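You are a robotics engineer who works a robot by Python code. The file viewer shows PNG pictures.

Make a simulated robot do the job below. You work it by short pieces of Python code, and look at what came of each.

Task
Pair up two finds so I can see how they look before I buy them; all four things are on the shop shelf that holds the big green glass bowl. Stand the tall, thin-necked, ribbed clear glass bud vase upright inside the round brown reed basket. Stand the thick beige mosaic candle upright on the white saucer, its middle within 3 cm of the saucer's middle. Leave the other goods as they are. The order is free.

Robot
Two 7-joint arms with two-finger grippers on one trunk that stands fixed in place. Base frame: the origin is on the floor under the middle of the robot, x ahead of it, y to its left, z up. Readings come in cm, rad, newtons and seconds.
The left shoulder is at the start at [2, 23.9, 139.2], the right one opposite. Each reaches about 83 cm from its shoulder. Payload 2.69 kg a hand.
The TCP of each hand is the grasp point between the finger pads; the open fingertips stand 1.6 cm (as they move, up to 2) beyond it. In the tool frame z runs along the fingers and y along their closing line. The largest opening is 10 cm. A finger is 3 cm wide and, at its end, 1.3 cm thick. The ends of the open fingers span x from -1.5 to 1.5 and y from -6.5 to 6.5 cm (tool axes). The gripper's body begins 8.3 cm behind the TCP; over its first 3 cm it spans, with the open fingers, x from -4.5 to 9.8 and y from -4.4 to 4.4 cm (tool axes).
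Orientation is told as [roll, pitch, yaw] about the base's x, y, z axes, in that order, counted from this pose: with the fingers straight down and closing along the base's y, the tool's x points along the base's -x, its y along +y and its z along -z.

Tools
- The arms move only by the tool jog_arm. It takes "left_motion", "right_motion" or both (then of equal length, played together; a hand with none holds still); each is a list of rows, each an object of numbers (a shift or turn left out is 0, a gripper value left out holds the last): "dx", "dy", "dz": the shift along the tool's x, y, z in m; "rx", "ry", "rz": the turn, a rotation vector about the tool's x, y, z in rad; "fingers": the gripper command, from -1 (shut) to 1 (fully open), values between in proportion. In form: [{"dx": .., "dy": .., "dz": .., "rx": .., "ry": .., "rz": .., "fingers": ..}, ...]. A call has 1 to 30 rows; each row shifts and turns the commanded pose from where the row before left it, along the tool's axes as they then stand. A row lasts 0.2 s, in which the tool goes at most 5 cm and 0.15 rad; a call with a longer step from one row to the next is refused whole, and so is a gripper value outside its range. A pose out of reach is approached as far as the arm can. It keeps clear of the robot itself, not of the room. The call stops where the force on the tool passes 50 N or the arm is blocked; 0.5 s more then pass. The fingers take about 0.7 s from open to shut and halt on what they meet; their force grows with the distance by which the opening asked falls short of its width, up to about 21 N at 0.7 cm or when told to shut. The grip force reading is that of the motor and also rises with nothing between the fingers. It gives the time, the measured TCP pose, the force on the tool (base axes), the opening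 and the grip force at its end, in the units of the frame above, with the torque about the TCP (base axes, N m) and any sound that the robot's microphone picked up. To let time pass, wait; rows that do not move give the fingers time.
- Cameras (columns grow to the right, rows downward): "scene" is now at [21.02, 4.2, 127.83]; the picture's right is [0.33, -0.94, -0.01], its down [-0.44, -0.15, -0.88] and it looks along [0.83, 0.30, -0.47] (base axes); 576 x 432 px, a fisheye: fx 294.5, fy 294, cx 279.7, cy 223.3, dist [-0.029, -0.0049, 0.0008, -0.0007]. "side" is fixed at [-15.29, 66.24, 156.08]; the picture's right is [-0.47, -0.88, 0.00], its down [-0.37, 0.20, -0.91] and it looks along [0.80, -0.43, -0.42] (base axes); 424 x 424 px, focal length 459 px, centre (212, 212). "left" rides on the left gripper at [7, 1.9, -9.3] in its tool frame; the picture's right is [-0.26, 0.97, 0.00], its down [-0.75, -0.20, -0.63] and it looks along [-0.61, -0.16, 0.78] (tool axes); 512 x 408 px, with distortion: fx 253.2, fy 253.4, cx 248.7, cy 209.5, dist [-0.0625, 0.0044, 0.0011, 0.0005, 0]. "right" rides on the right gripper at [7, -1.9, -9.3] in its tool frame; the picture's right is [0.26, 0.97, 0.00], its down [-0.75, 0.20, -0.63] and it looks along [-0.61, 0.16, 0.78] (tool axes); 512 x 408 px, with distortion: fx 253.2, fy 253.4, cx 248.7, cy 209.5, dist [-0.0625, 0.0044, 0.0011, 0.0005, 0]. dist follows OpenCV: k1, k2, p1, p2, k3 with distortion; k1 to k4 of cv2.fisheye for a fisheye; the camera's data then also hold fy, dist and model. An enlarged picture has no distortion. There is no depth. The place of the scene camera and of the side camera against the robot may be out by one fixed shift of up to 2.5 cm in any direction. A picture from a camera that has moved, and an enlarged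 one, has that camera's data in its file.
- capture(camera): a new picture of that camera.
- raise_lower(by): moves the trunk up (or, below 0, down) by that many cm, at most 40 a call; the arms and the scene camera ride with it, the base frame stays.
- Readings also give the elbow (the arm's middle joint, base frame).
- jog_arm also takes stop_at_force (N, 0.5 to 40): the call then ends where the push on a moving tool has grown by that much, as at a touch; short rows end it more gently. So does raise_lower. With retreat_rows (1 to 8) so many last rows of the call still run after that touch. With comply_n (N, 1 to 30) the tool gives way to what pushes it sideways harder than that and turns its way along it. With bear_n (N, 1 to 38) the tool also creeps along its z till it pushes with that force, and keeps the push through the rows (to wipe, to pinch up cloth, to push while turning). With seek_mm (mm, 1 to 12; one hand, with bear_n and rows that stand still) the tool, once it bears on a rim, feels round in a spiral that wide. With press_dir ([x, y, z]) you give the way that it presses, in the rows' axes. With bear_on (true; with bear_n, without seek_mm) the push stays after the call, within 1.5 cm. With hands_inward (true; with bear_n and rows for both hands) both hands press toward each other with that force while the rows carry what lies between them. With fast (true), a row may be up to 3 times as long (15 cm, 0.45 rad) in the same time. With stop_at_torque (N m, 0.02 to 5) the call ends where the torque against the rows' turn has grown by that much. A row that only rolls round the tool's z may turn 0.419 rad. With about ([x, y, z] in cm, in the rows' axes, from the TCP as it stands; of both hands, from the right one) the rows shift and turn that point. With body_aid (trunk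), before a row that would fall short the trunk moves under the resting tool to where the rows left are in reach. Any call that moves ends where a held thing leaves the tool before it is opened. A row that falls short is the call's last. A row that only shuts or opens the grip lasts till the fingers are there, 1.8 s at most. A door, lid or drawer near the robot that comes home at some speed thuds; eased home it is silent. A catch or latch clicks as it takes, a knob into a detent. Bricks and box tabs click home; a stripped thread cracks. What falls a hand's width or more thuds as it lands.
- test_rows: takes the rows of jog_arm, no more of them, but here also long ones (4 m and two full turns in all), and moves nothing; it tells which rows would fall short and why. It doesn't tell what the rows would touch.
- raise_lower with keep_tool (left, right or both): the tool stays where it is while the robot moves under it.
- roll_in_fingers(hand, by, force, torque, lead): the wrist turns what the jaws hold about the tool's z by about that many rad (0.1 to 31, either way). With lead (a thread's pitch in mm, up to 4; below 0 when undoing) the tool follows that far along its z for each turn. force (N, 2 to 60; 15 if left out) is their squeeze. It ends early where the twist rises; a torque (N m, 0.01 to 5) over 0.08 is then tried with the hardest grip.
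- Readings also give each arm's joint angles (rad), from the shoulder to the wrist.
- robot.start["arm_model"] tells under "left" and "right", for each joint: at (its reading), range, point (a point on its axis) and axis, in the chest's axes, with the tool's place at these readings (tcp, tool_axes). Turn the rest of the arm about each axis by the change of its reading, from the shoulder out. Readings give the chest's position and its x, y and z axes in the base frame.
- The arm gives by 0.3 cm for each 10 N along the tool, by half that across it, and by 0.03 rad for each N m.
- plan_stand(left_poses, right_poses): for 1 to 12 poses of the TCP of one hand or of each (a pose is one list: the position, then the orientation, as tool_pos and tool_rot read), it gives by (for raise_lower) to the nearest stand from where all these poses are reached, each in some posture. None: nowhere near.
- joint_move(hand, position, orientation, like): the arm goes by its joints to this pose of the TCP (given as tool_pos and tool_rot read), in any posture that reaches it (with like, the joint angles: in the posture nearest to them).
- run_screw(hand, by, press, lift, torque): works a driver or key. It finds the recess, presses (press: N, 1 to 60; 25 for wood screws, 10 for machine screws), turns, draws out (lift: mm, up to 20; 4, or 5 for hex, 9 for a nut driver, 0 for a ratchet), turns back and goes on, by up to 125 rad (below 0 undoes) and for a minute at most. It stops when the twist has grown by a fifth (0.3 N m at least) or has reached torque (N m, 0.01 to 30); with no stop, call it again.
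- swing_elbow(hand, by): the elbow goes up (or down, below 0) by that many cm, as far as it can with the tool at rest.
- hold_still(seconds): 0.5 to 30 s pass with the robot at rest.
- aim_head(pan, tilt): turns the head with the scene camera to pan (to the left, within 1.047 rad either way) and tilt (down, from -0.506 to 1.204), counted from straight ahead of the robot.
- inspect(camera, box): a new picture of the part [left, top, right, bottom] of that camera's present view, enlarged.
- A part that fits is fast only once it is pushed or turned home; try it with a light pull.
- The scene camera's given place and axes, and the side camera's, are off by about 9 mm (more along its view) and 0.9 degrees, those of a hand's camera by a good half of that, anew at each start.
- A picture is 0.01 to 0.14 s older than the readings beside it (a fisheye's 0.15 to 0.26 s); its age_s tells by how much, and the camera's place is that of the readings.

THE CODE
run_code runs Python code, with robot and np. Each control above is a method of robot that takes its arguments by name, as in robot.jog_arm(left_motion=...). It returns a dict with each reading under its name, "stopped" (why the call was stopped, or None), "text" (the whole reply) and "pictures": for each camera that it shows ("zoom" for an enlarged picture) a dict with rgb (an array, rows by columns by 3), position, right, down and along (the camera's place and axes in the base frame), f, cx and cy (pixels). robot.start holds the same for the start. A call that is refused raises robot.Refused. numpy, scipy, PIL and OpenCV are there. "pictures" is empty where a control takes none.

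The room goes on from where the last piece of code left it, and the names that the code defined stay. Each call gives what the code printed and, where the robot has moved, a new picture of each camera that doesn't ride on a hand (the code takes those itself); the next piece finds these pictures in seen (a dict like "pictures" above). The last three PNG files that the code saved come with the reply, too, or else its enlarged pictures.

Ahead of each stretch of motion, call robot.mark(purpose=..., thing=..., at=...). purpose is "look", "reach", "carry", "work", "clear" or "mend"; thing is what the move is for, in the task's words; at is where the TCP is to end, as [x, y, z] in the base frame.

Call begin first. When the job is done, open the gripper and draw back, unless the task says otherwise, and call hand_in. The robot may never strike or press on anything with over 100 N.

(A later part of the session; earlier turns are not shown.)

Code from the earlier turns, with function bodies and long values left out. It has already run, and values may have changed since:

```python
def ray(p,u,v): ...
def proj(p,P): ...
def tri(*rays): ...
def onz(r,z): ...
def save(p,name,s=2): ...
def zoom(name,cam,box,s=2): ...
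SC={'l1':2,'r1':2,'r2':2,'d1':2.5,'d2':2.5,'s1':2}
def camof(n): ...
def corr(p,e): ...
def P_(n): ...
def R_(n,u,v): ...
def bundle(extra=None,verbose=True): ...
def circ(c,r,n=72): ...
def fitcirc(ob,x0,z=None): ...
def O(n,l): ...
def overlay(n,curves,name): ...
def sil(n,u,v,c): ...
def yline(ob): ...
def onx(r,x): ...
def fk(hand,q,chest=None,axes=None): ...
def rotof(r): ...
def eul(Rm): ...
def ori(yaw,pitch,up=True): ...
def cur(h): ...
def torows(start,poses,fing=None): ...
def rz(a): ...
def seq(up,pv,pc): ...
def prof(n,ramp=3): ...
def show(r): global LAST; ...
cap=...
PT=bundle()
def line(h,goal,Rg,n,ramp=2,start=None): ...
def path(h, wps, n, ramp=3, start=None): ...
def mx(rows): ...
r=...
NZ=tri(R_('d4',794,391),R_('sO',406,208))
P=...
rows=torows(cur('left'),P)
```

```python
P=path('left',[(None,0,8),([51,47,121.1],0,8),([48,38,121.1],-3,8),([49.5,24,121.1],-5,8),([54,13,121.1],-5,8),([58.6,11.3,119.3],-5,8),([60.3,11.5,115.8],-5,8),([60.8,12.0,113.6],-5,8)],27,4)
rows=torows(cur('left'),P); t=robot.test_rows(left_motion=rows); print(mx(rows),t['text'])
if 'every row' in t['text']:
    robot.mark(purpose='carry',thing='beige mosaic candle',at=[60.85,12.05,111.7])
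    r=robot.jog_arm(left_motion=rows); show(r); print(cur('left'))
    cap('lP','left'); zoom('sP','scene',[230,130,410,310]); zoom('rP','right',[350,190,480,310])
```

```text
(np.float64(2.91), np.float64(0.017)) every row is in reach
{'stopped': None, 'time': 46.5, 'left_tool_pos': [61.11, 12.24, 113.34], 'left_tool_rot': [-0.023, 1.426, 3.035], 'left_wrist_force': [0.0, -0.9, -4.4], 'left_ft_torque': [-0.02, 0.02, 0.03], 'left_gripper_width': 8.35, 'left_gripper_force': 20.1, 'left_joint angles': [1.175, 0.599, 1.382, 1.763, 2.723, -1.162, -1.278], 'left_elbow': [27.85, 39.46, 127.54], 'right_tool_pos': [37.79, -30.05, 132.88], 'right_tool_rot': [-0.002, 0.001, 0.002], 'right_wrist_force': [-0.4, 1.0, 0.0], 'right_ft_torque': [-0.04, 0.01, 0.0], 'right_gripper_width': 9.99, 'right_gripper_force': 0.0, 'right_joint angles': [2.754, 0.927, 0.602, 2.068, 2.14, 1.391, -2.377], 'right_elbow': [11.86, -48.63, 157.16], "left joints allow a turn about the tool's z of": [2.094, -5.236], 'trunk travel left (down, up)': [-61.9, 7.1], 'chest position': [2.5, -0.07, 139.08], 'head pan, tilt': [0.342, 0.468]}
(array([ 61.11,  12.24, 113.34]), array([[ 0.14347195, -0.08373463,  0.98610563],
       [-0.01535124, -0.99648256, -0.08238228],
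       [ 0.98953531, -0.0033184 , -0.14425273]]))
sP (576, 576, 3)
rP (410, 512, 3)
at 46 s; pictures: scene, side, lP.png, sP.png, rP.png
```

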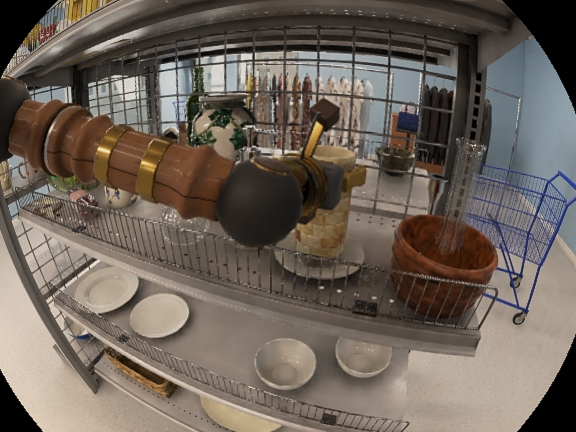

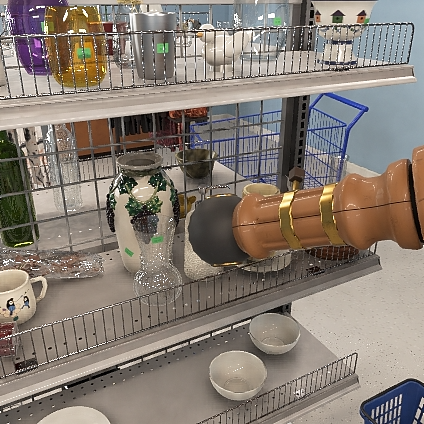

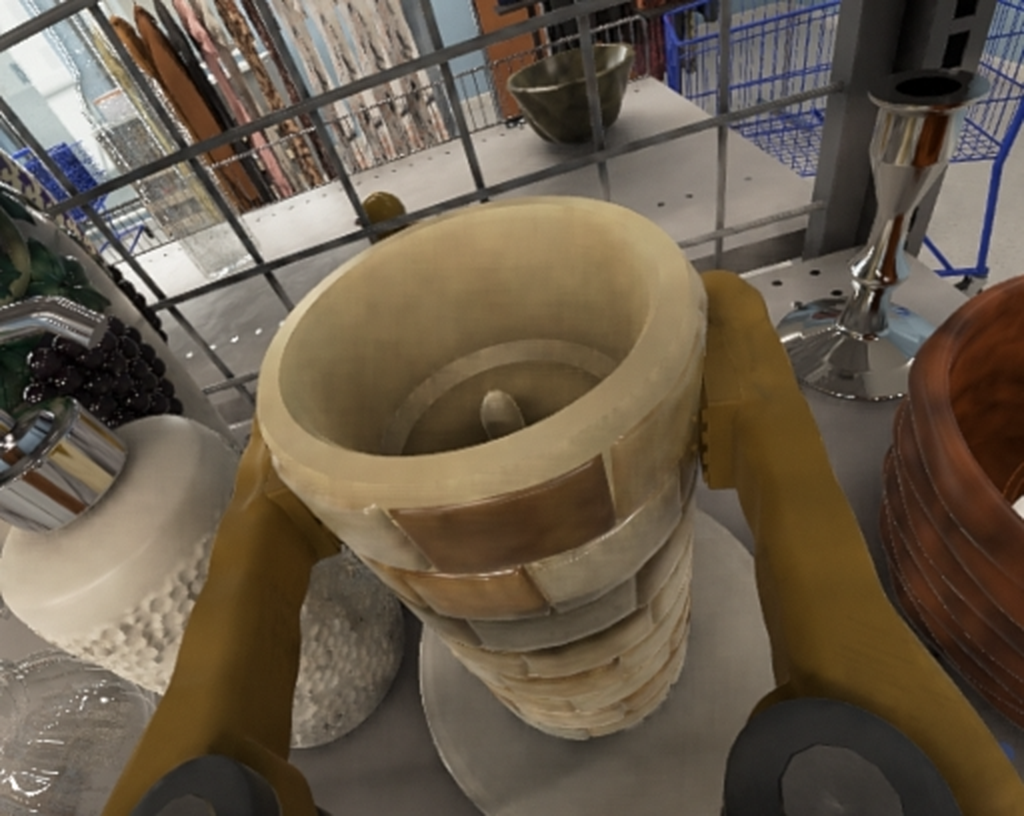

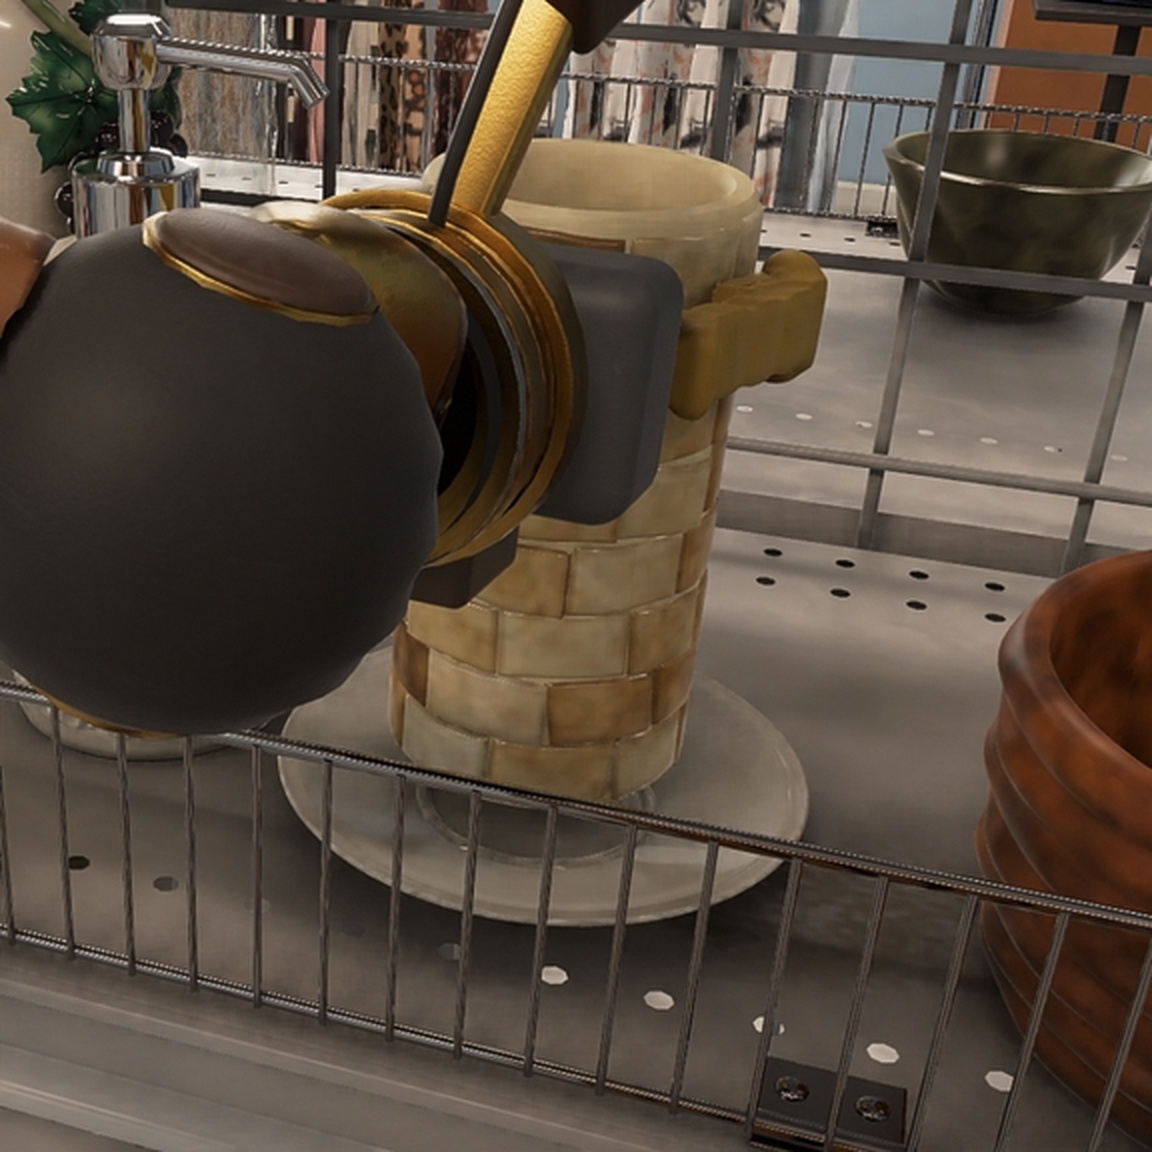

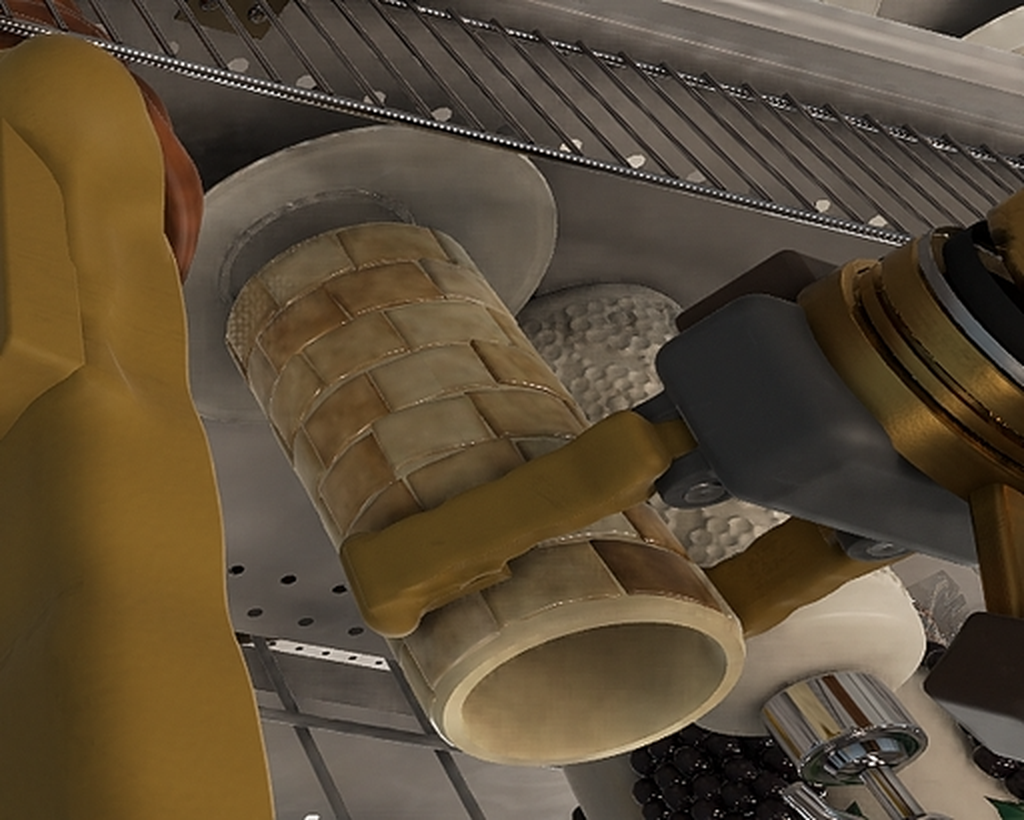

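```python
print(tri(R_('rP',593,689),R_('sP',590,176)))
P=line('left',[60.9,12.08,111.0],ori(-5,8),15,0)
r=robot.jog_arm(left_motion=torows(cur('left'),P),stop_at_force=3.5); show(r); print(cur('left'))
cap('lQ','left'); zoom('sQ','scene',[230,130,410,310]); zoom('rQ','right',[350,190,480,310])
```

```text
(array([ 60.95,  12.03, 116.44]), [0.07, 0.07])
{'stopped': "stopped in row 13 (left hand): the force on the tool changed by as much as was asked; the commanded pose now lies on the row's line, as far along as the tool got", 'time': 49.6, 'left_tool_pos': [60.91, 12.08, 111.78], 'left_tool_rot': [-0.04, 1.43, 3.016], 'left_wrist_force': [-0.2, -0.4, -2.3], 'left_ft_torque': [-0.05, 0.0, -0.02], 'left_gripper_width': 8.35, 'left_gripper_force': 20.0, 'left_joint angles': [1.148, 0.581, 1.365, 1.728, 2.681, -1.164, -1.244], 'left_elbow': [27.68, 39.26, 126.92], 'right_tool_pos': [37.91, -29.92, 132.67], 'right_tool_rot': [-0.002, 0.001, 0.002], 'right_wrist_force': [0.0, -0.4, -0.6], 'right_ft_torque': [-0.02, 0.0, -0.02], 'right_gripper_width': 9.99, 'right_gripper_force': 0.0, 'right_joint angles': [2.752, 0.925, 0.604, 2.068, 2.138, 1.386, -2.377], 'right_elbow': [11.86, -48.63, 157.16], "left joints allow a turn about the tool's z of": [2.094, -5.236], 'trunk travel left (down, up)': [-61.8, 7.2], 'chest position': [2.49, -0.09, 139.08], 'head pan, tilt': [0.342, 0.468], 'stopped in row 13 (left hand)': "the force on the tool changed by as much as was asked; the commanded pose now lies on the row's line, as far along as the tool got"}
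(array([ 60.91,  12.08, 111.78]), array([[ 0.1392263 , -0.08588078,  0.98652954],
       [-0.01757832, -0.99628962, -0.08424964],
       [ 0.99010456, -0.00561177, -0.14021936]]))
sQ (576, 576, 3)
rQ (410, 512, 3)
at 50 s; pictures: scene, side, lQ.png, sQ.png, rQ.png
```

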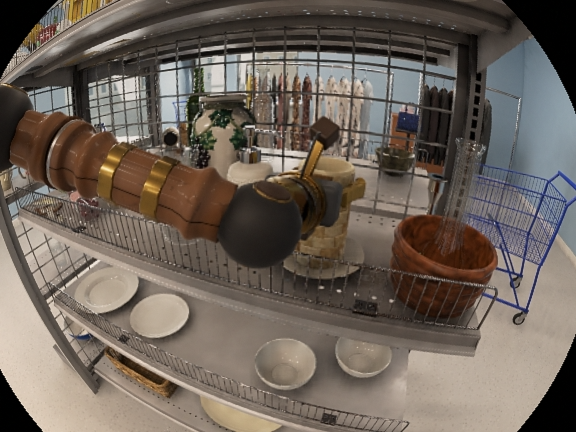

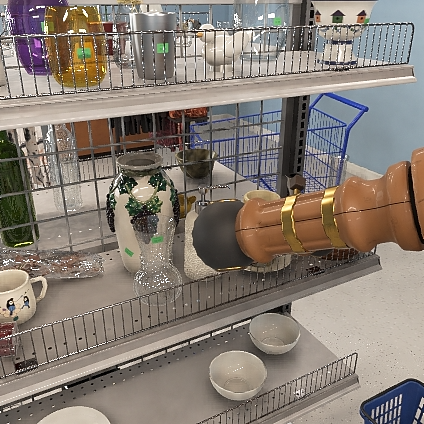

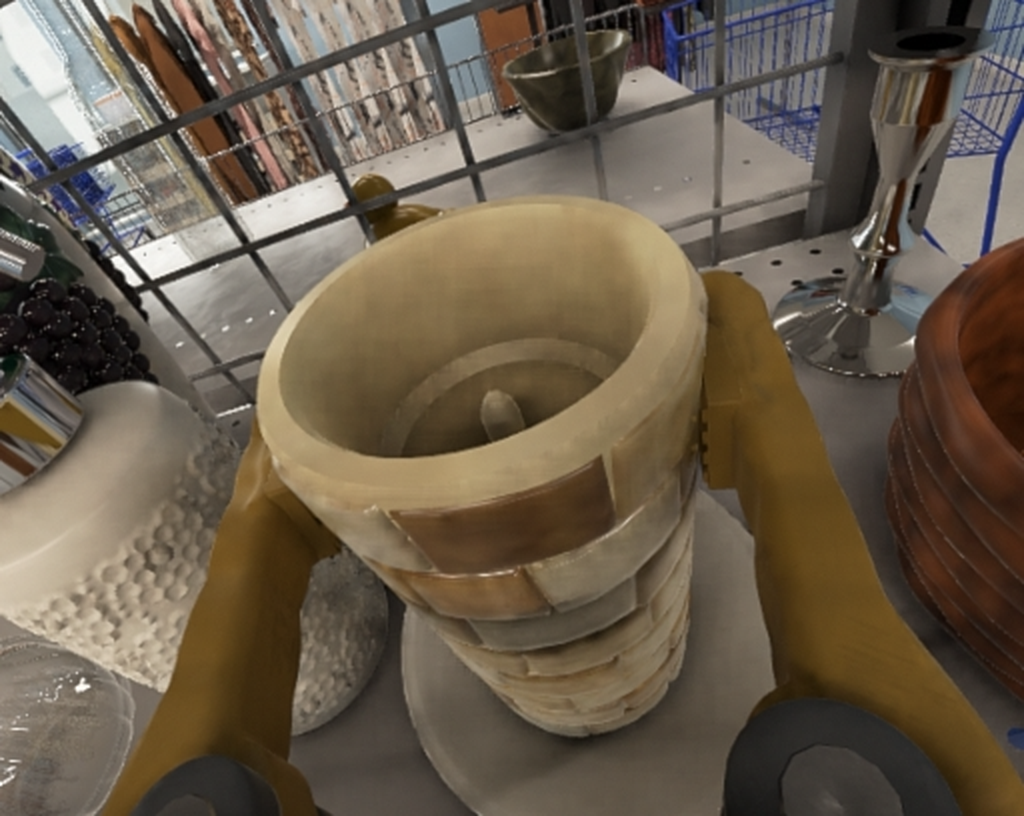

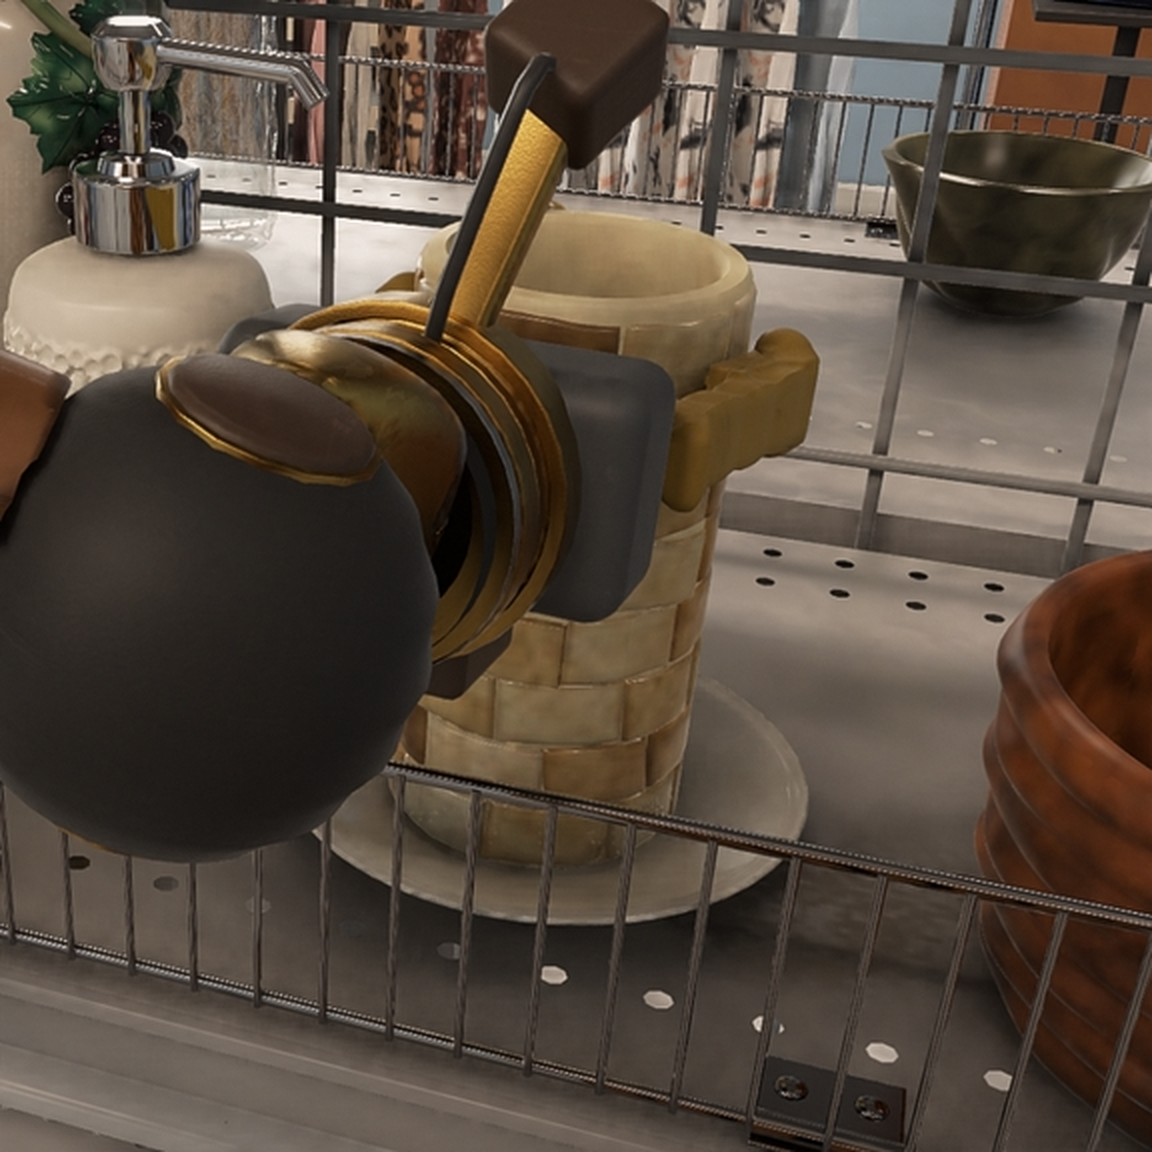

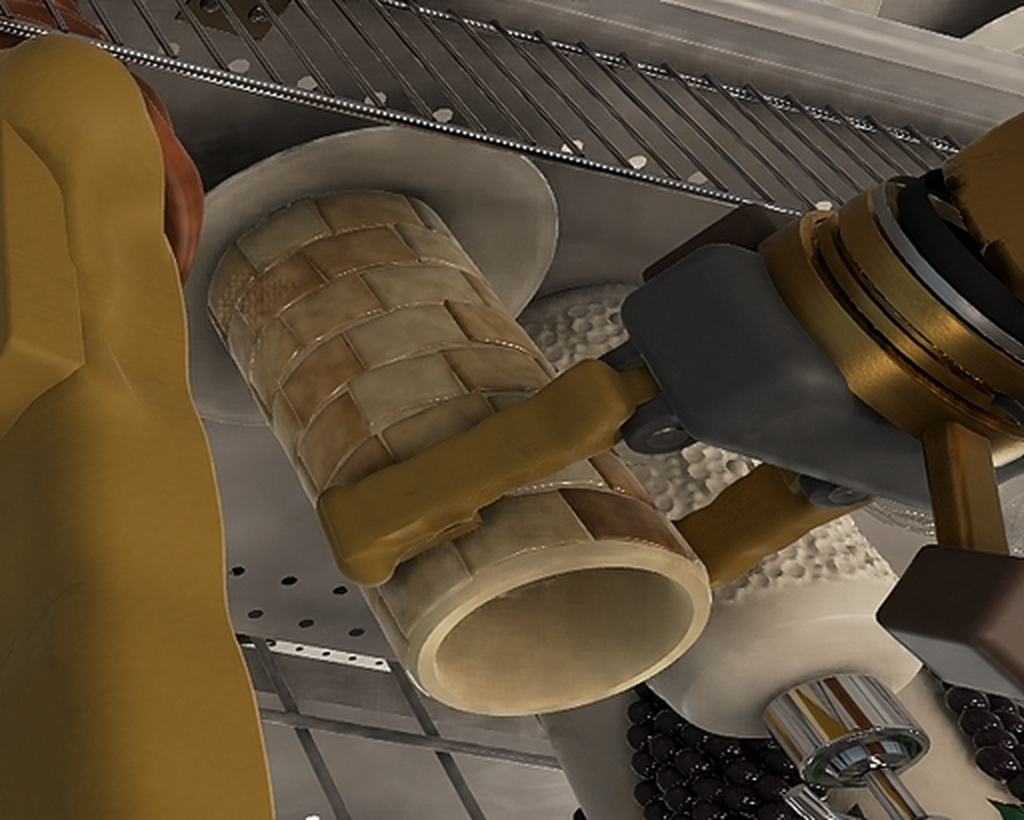

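```python
p,Rm=cur('left'); Q=ori(-5,8)
P=path('left',[(None,-5,8),(p-Q[:,2]*4,-5,8),(p-Q[:,2]*8,-5,8),([41,21,115.5],-5,8)],11,3)
rows=[{'fingers':0.66},{'fingers':0.8},{'fingers':1},{'fingers':1}]+torows((p,Rm),P)
t=robot.test_rows(left_motion=rows); print(t['text'])
if 'every row' in t['text']:
    robot.mark(purpose='clear',thing='beige mosaic candle',at=[41,21,115.5])
    r=robot.jog_arm(left_motion=rows); show(r)
    cap('lR','left'); zoom('sR','scene',[255,110,515,340]); zoom('rR','right',[270,160,480,320])
```

```text
every row is in reach
{'stopped': None, 'time': 54.3, 'left_tool_pos': [41.08, 20.78, 115.49], 'left_tool_rot': [0.037, 1.434, 3.093], 'left_wrist_force': [0.5, -0.5, -0.1], 'left_ft_torque': [0.0, 0.03, 0.0], 'left_gripper_width': 9.93, 'left_gripper_force': 0.0, 'left_joint angles': [1.04, 1.056, 1.178, 2.456, 2.377, -1.47, -1.299], 'left_elbow': [16.92, 50.58, 128.88], 'right_tool_pos': [37.88, -29.91, 132.68], 'right_tool_rot': [-0.002, 0.001, 0.002], 'right_wrist_force': [-0.5, 0.3, 0.8], 'right_ft_torque': [0.01, 0.03, -0.01], 'right_gripper_width': 9.99, 'right_gripper_force': 0.0, 'right_joint angles': [2.752, 0.923, 0.604, 2.066, 2.14, 1.389, -2.377], 'right_elbow': [11.86, -48.63, 157.16], "left joints allow a turn about the tool's z of": [2.618, -4.887], 'trunk travel left (down, up)': [-61.8, 7.2], 'chest position': [2.35, 0.05, 139.04], 'head pan, tilt': [0.342, 0.468]}
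sR (576, 576, 3)
rR (410, 512, 3)
at 54 s; pictures: scene, side, lR.png, sR.png, rR.png
```

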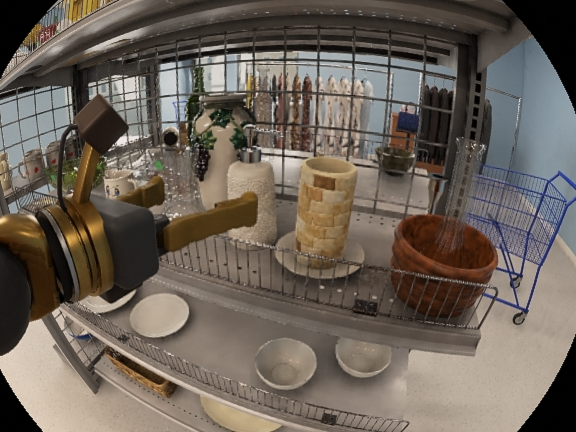

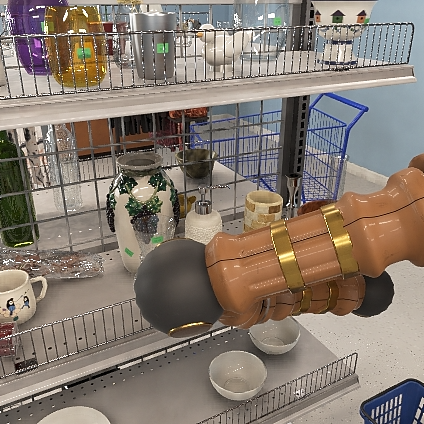

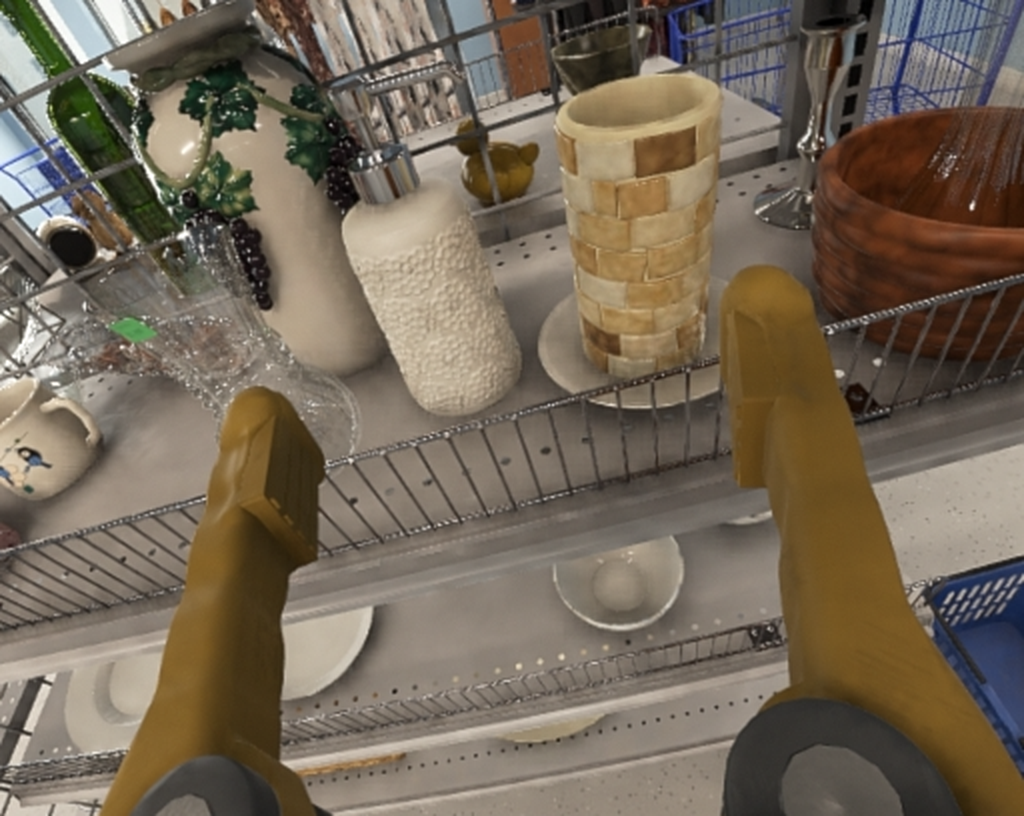

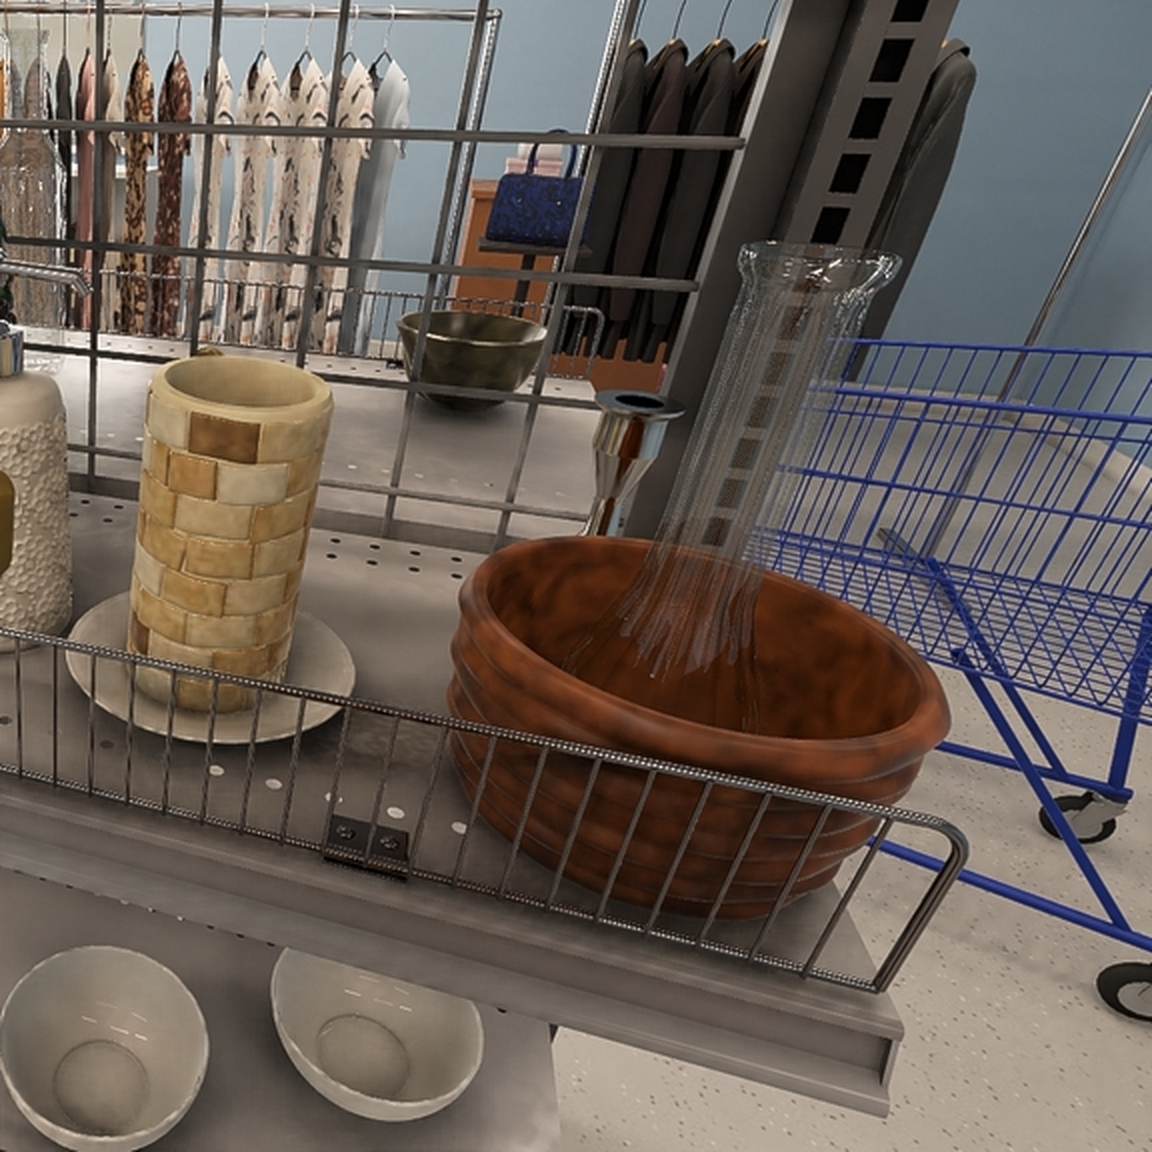

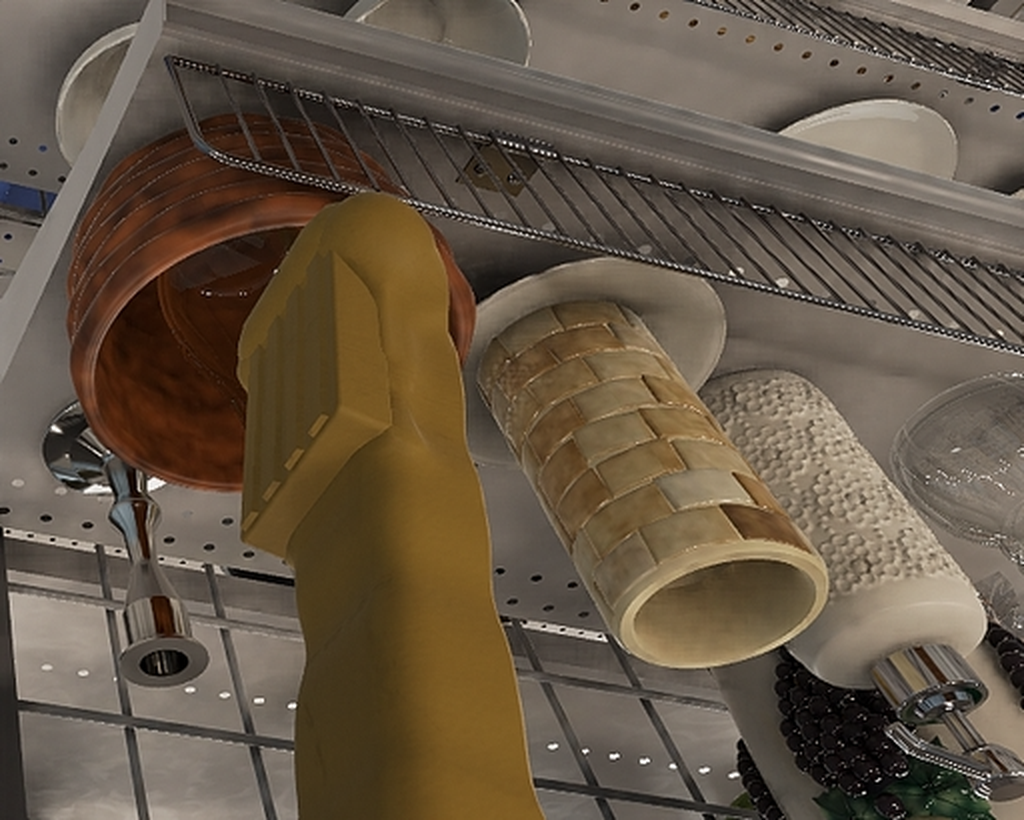

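```python
ct=tri(R_('rR',723,607),R_('sR',242,382),R_('lR',638,102)); print('candle top',ct)
print('saucer',fitcirc(O('sR',[(66,650),(355,680),(230,743),(110,598),(320,620)])+O('rR',[(600,258),(726,330),(490,297)])+O('lR',[(538,345),(640,408)]),[61,12,100,7.4]))
print('vase top',tri(R_('sR',820,252),R_('lH',447,115)))
overlay('sR',[circ([ct[0][0],ct[0][1],z],4.1) for z in(ct[0][2],98.9)]+[circ([58.96,-7.46,107.22],7.42),circ([58.96,-7.46,121.4],2.2),circ([58.96,-7.46,102.5],3.8)],'sR.png')
```

```text
candle top (array([ 60.59,  11.5 , 114.58]), [0.03, 0.05, 0.05])
saucer (array([61.04, 12.05, 99.99,  7.43]), np.float64(0.04))
vase top (array([ 55.69,  -6.36, 121.88]), [0.05, 0.05])
at 54 s; pictures: sR.png
```

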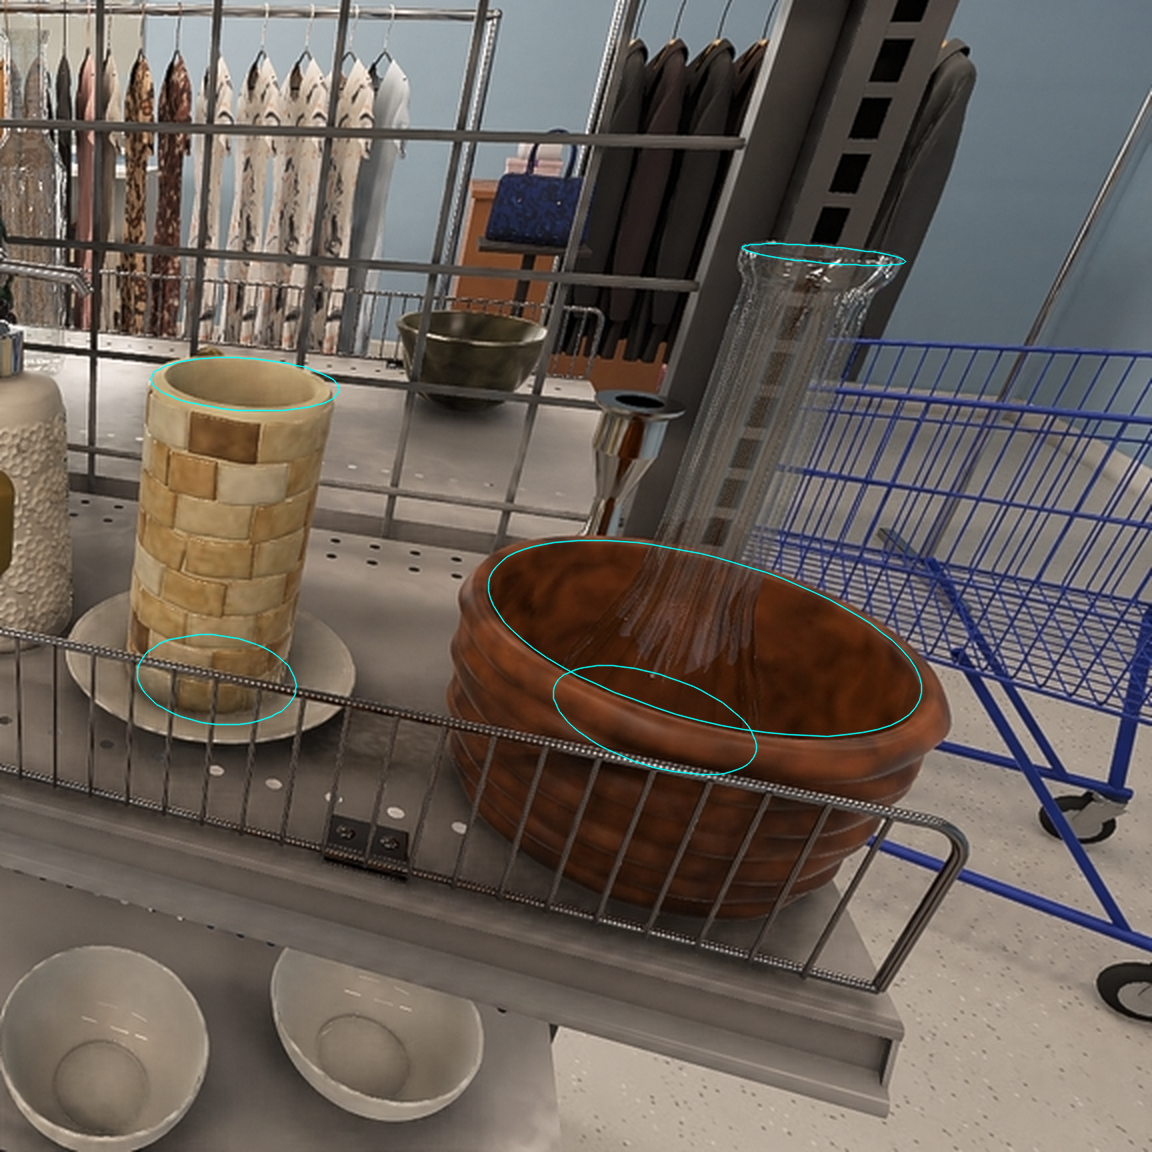

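```python
zoom('dR','side',[280,115,390,225],2.5); SC['dR']=2.5
overlay('dR',[circ([58.96,-7.46,121.4],2.2),circ([58.96,-7.46,116],1.8)],'dR.png')
```

```text
dR (424, 424, 3)
at 54 s; pictures: dR.png
```

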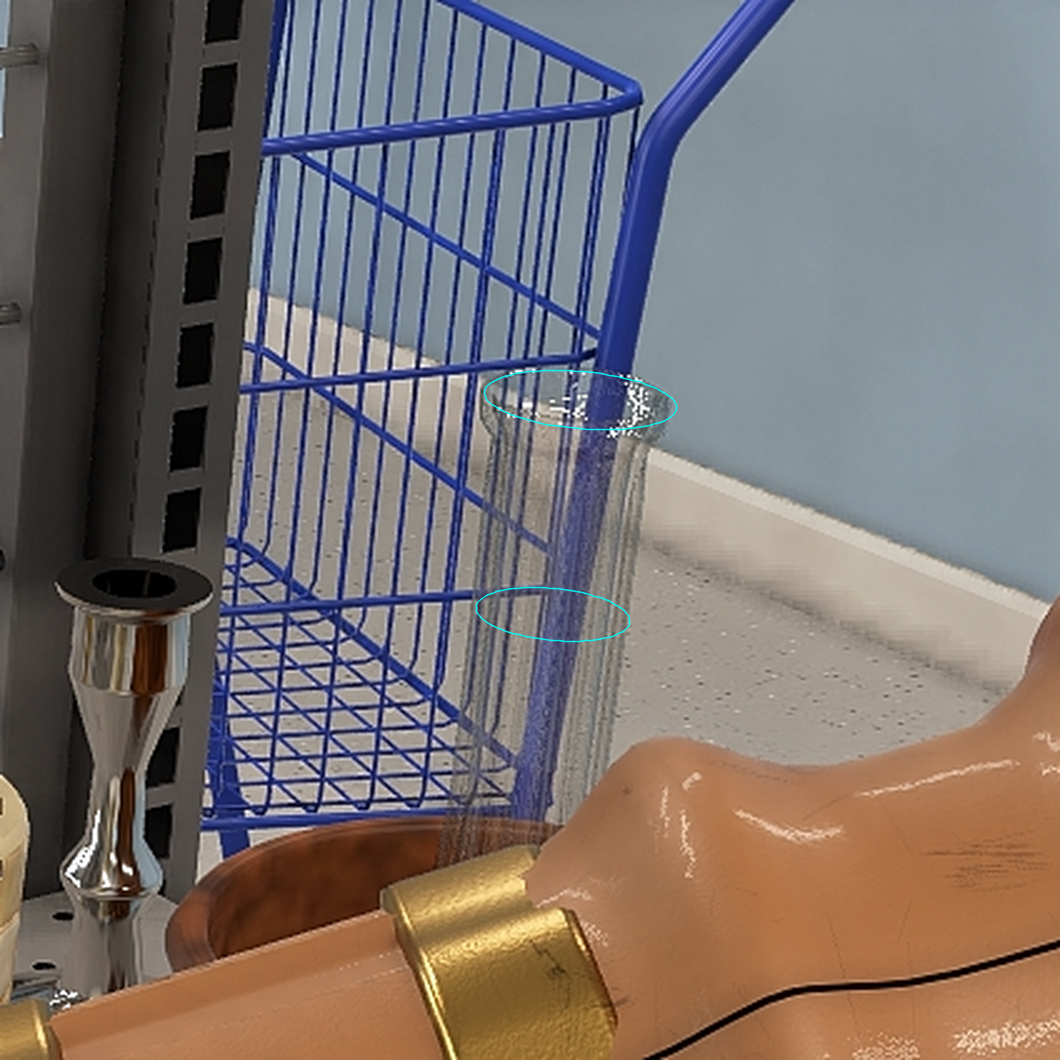

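Request:
hand_in()

```text
Handed in.
```

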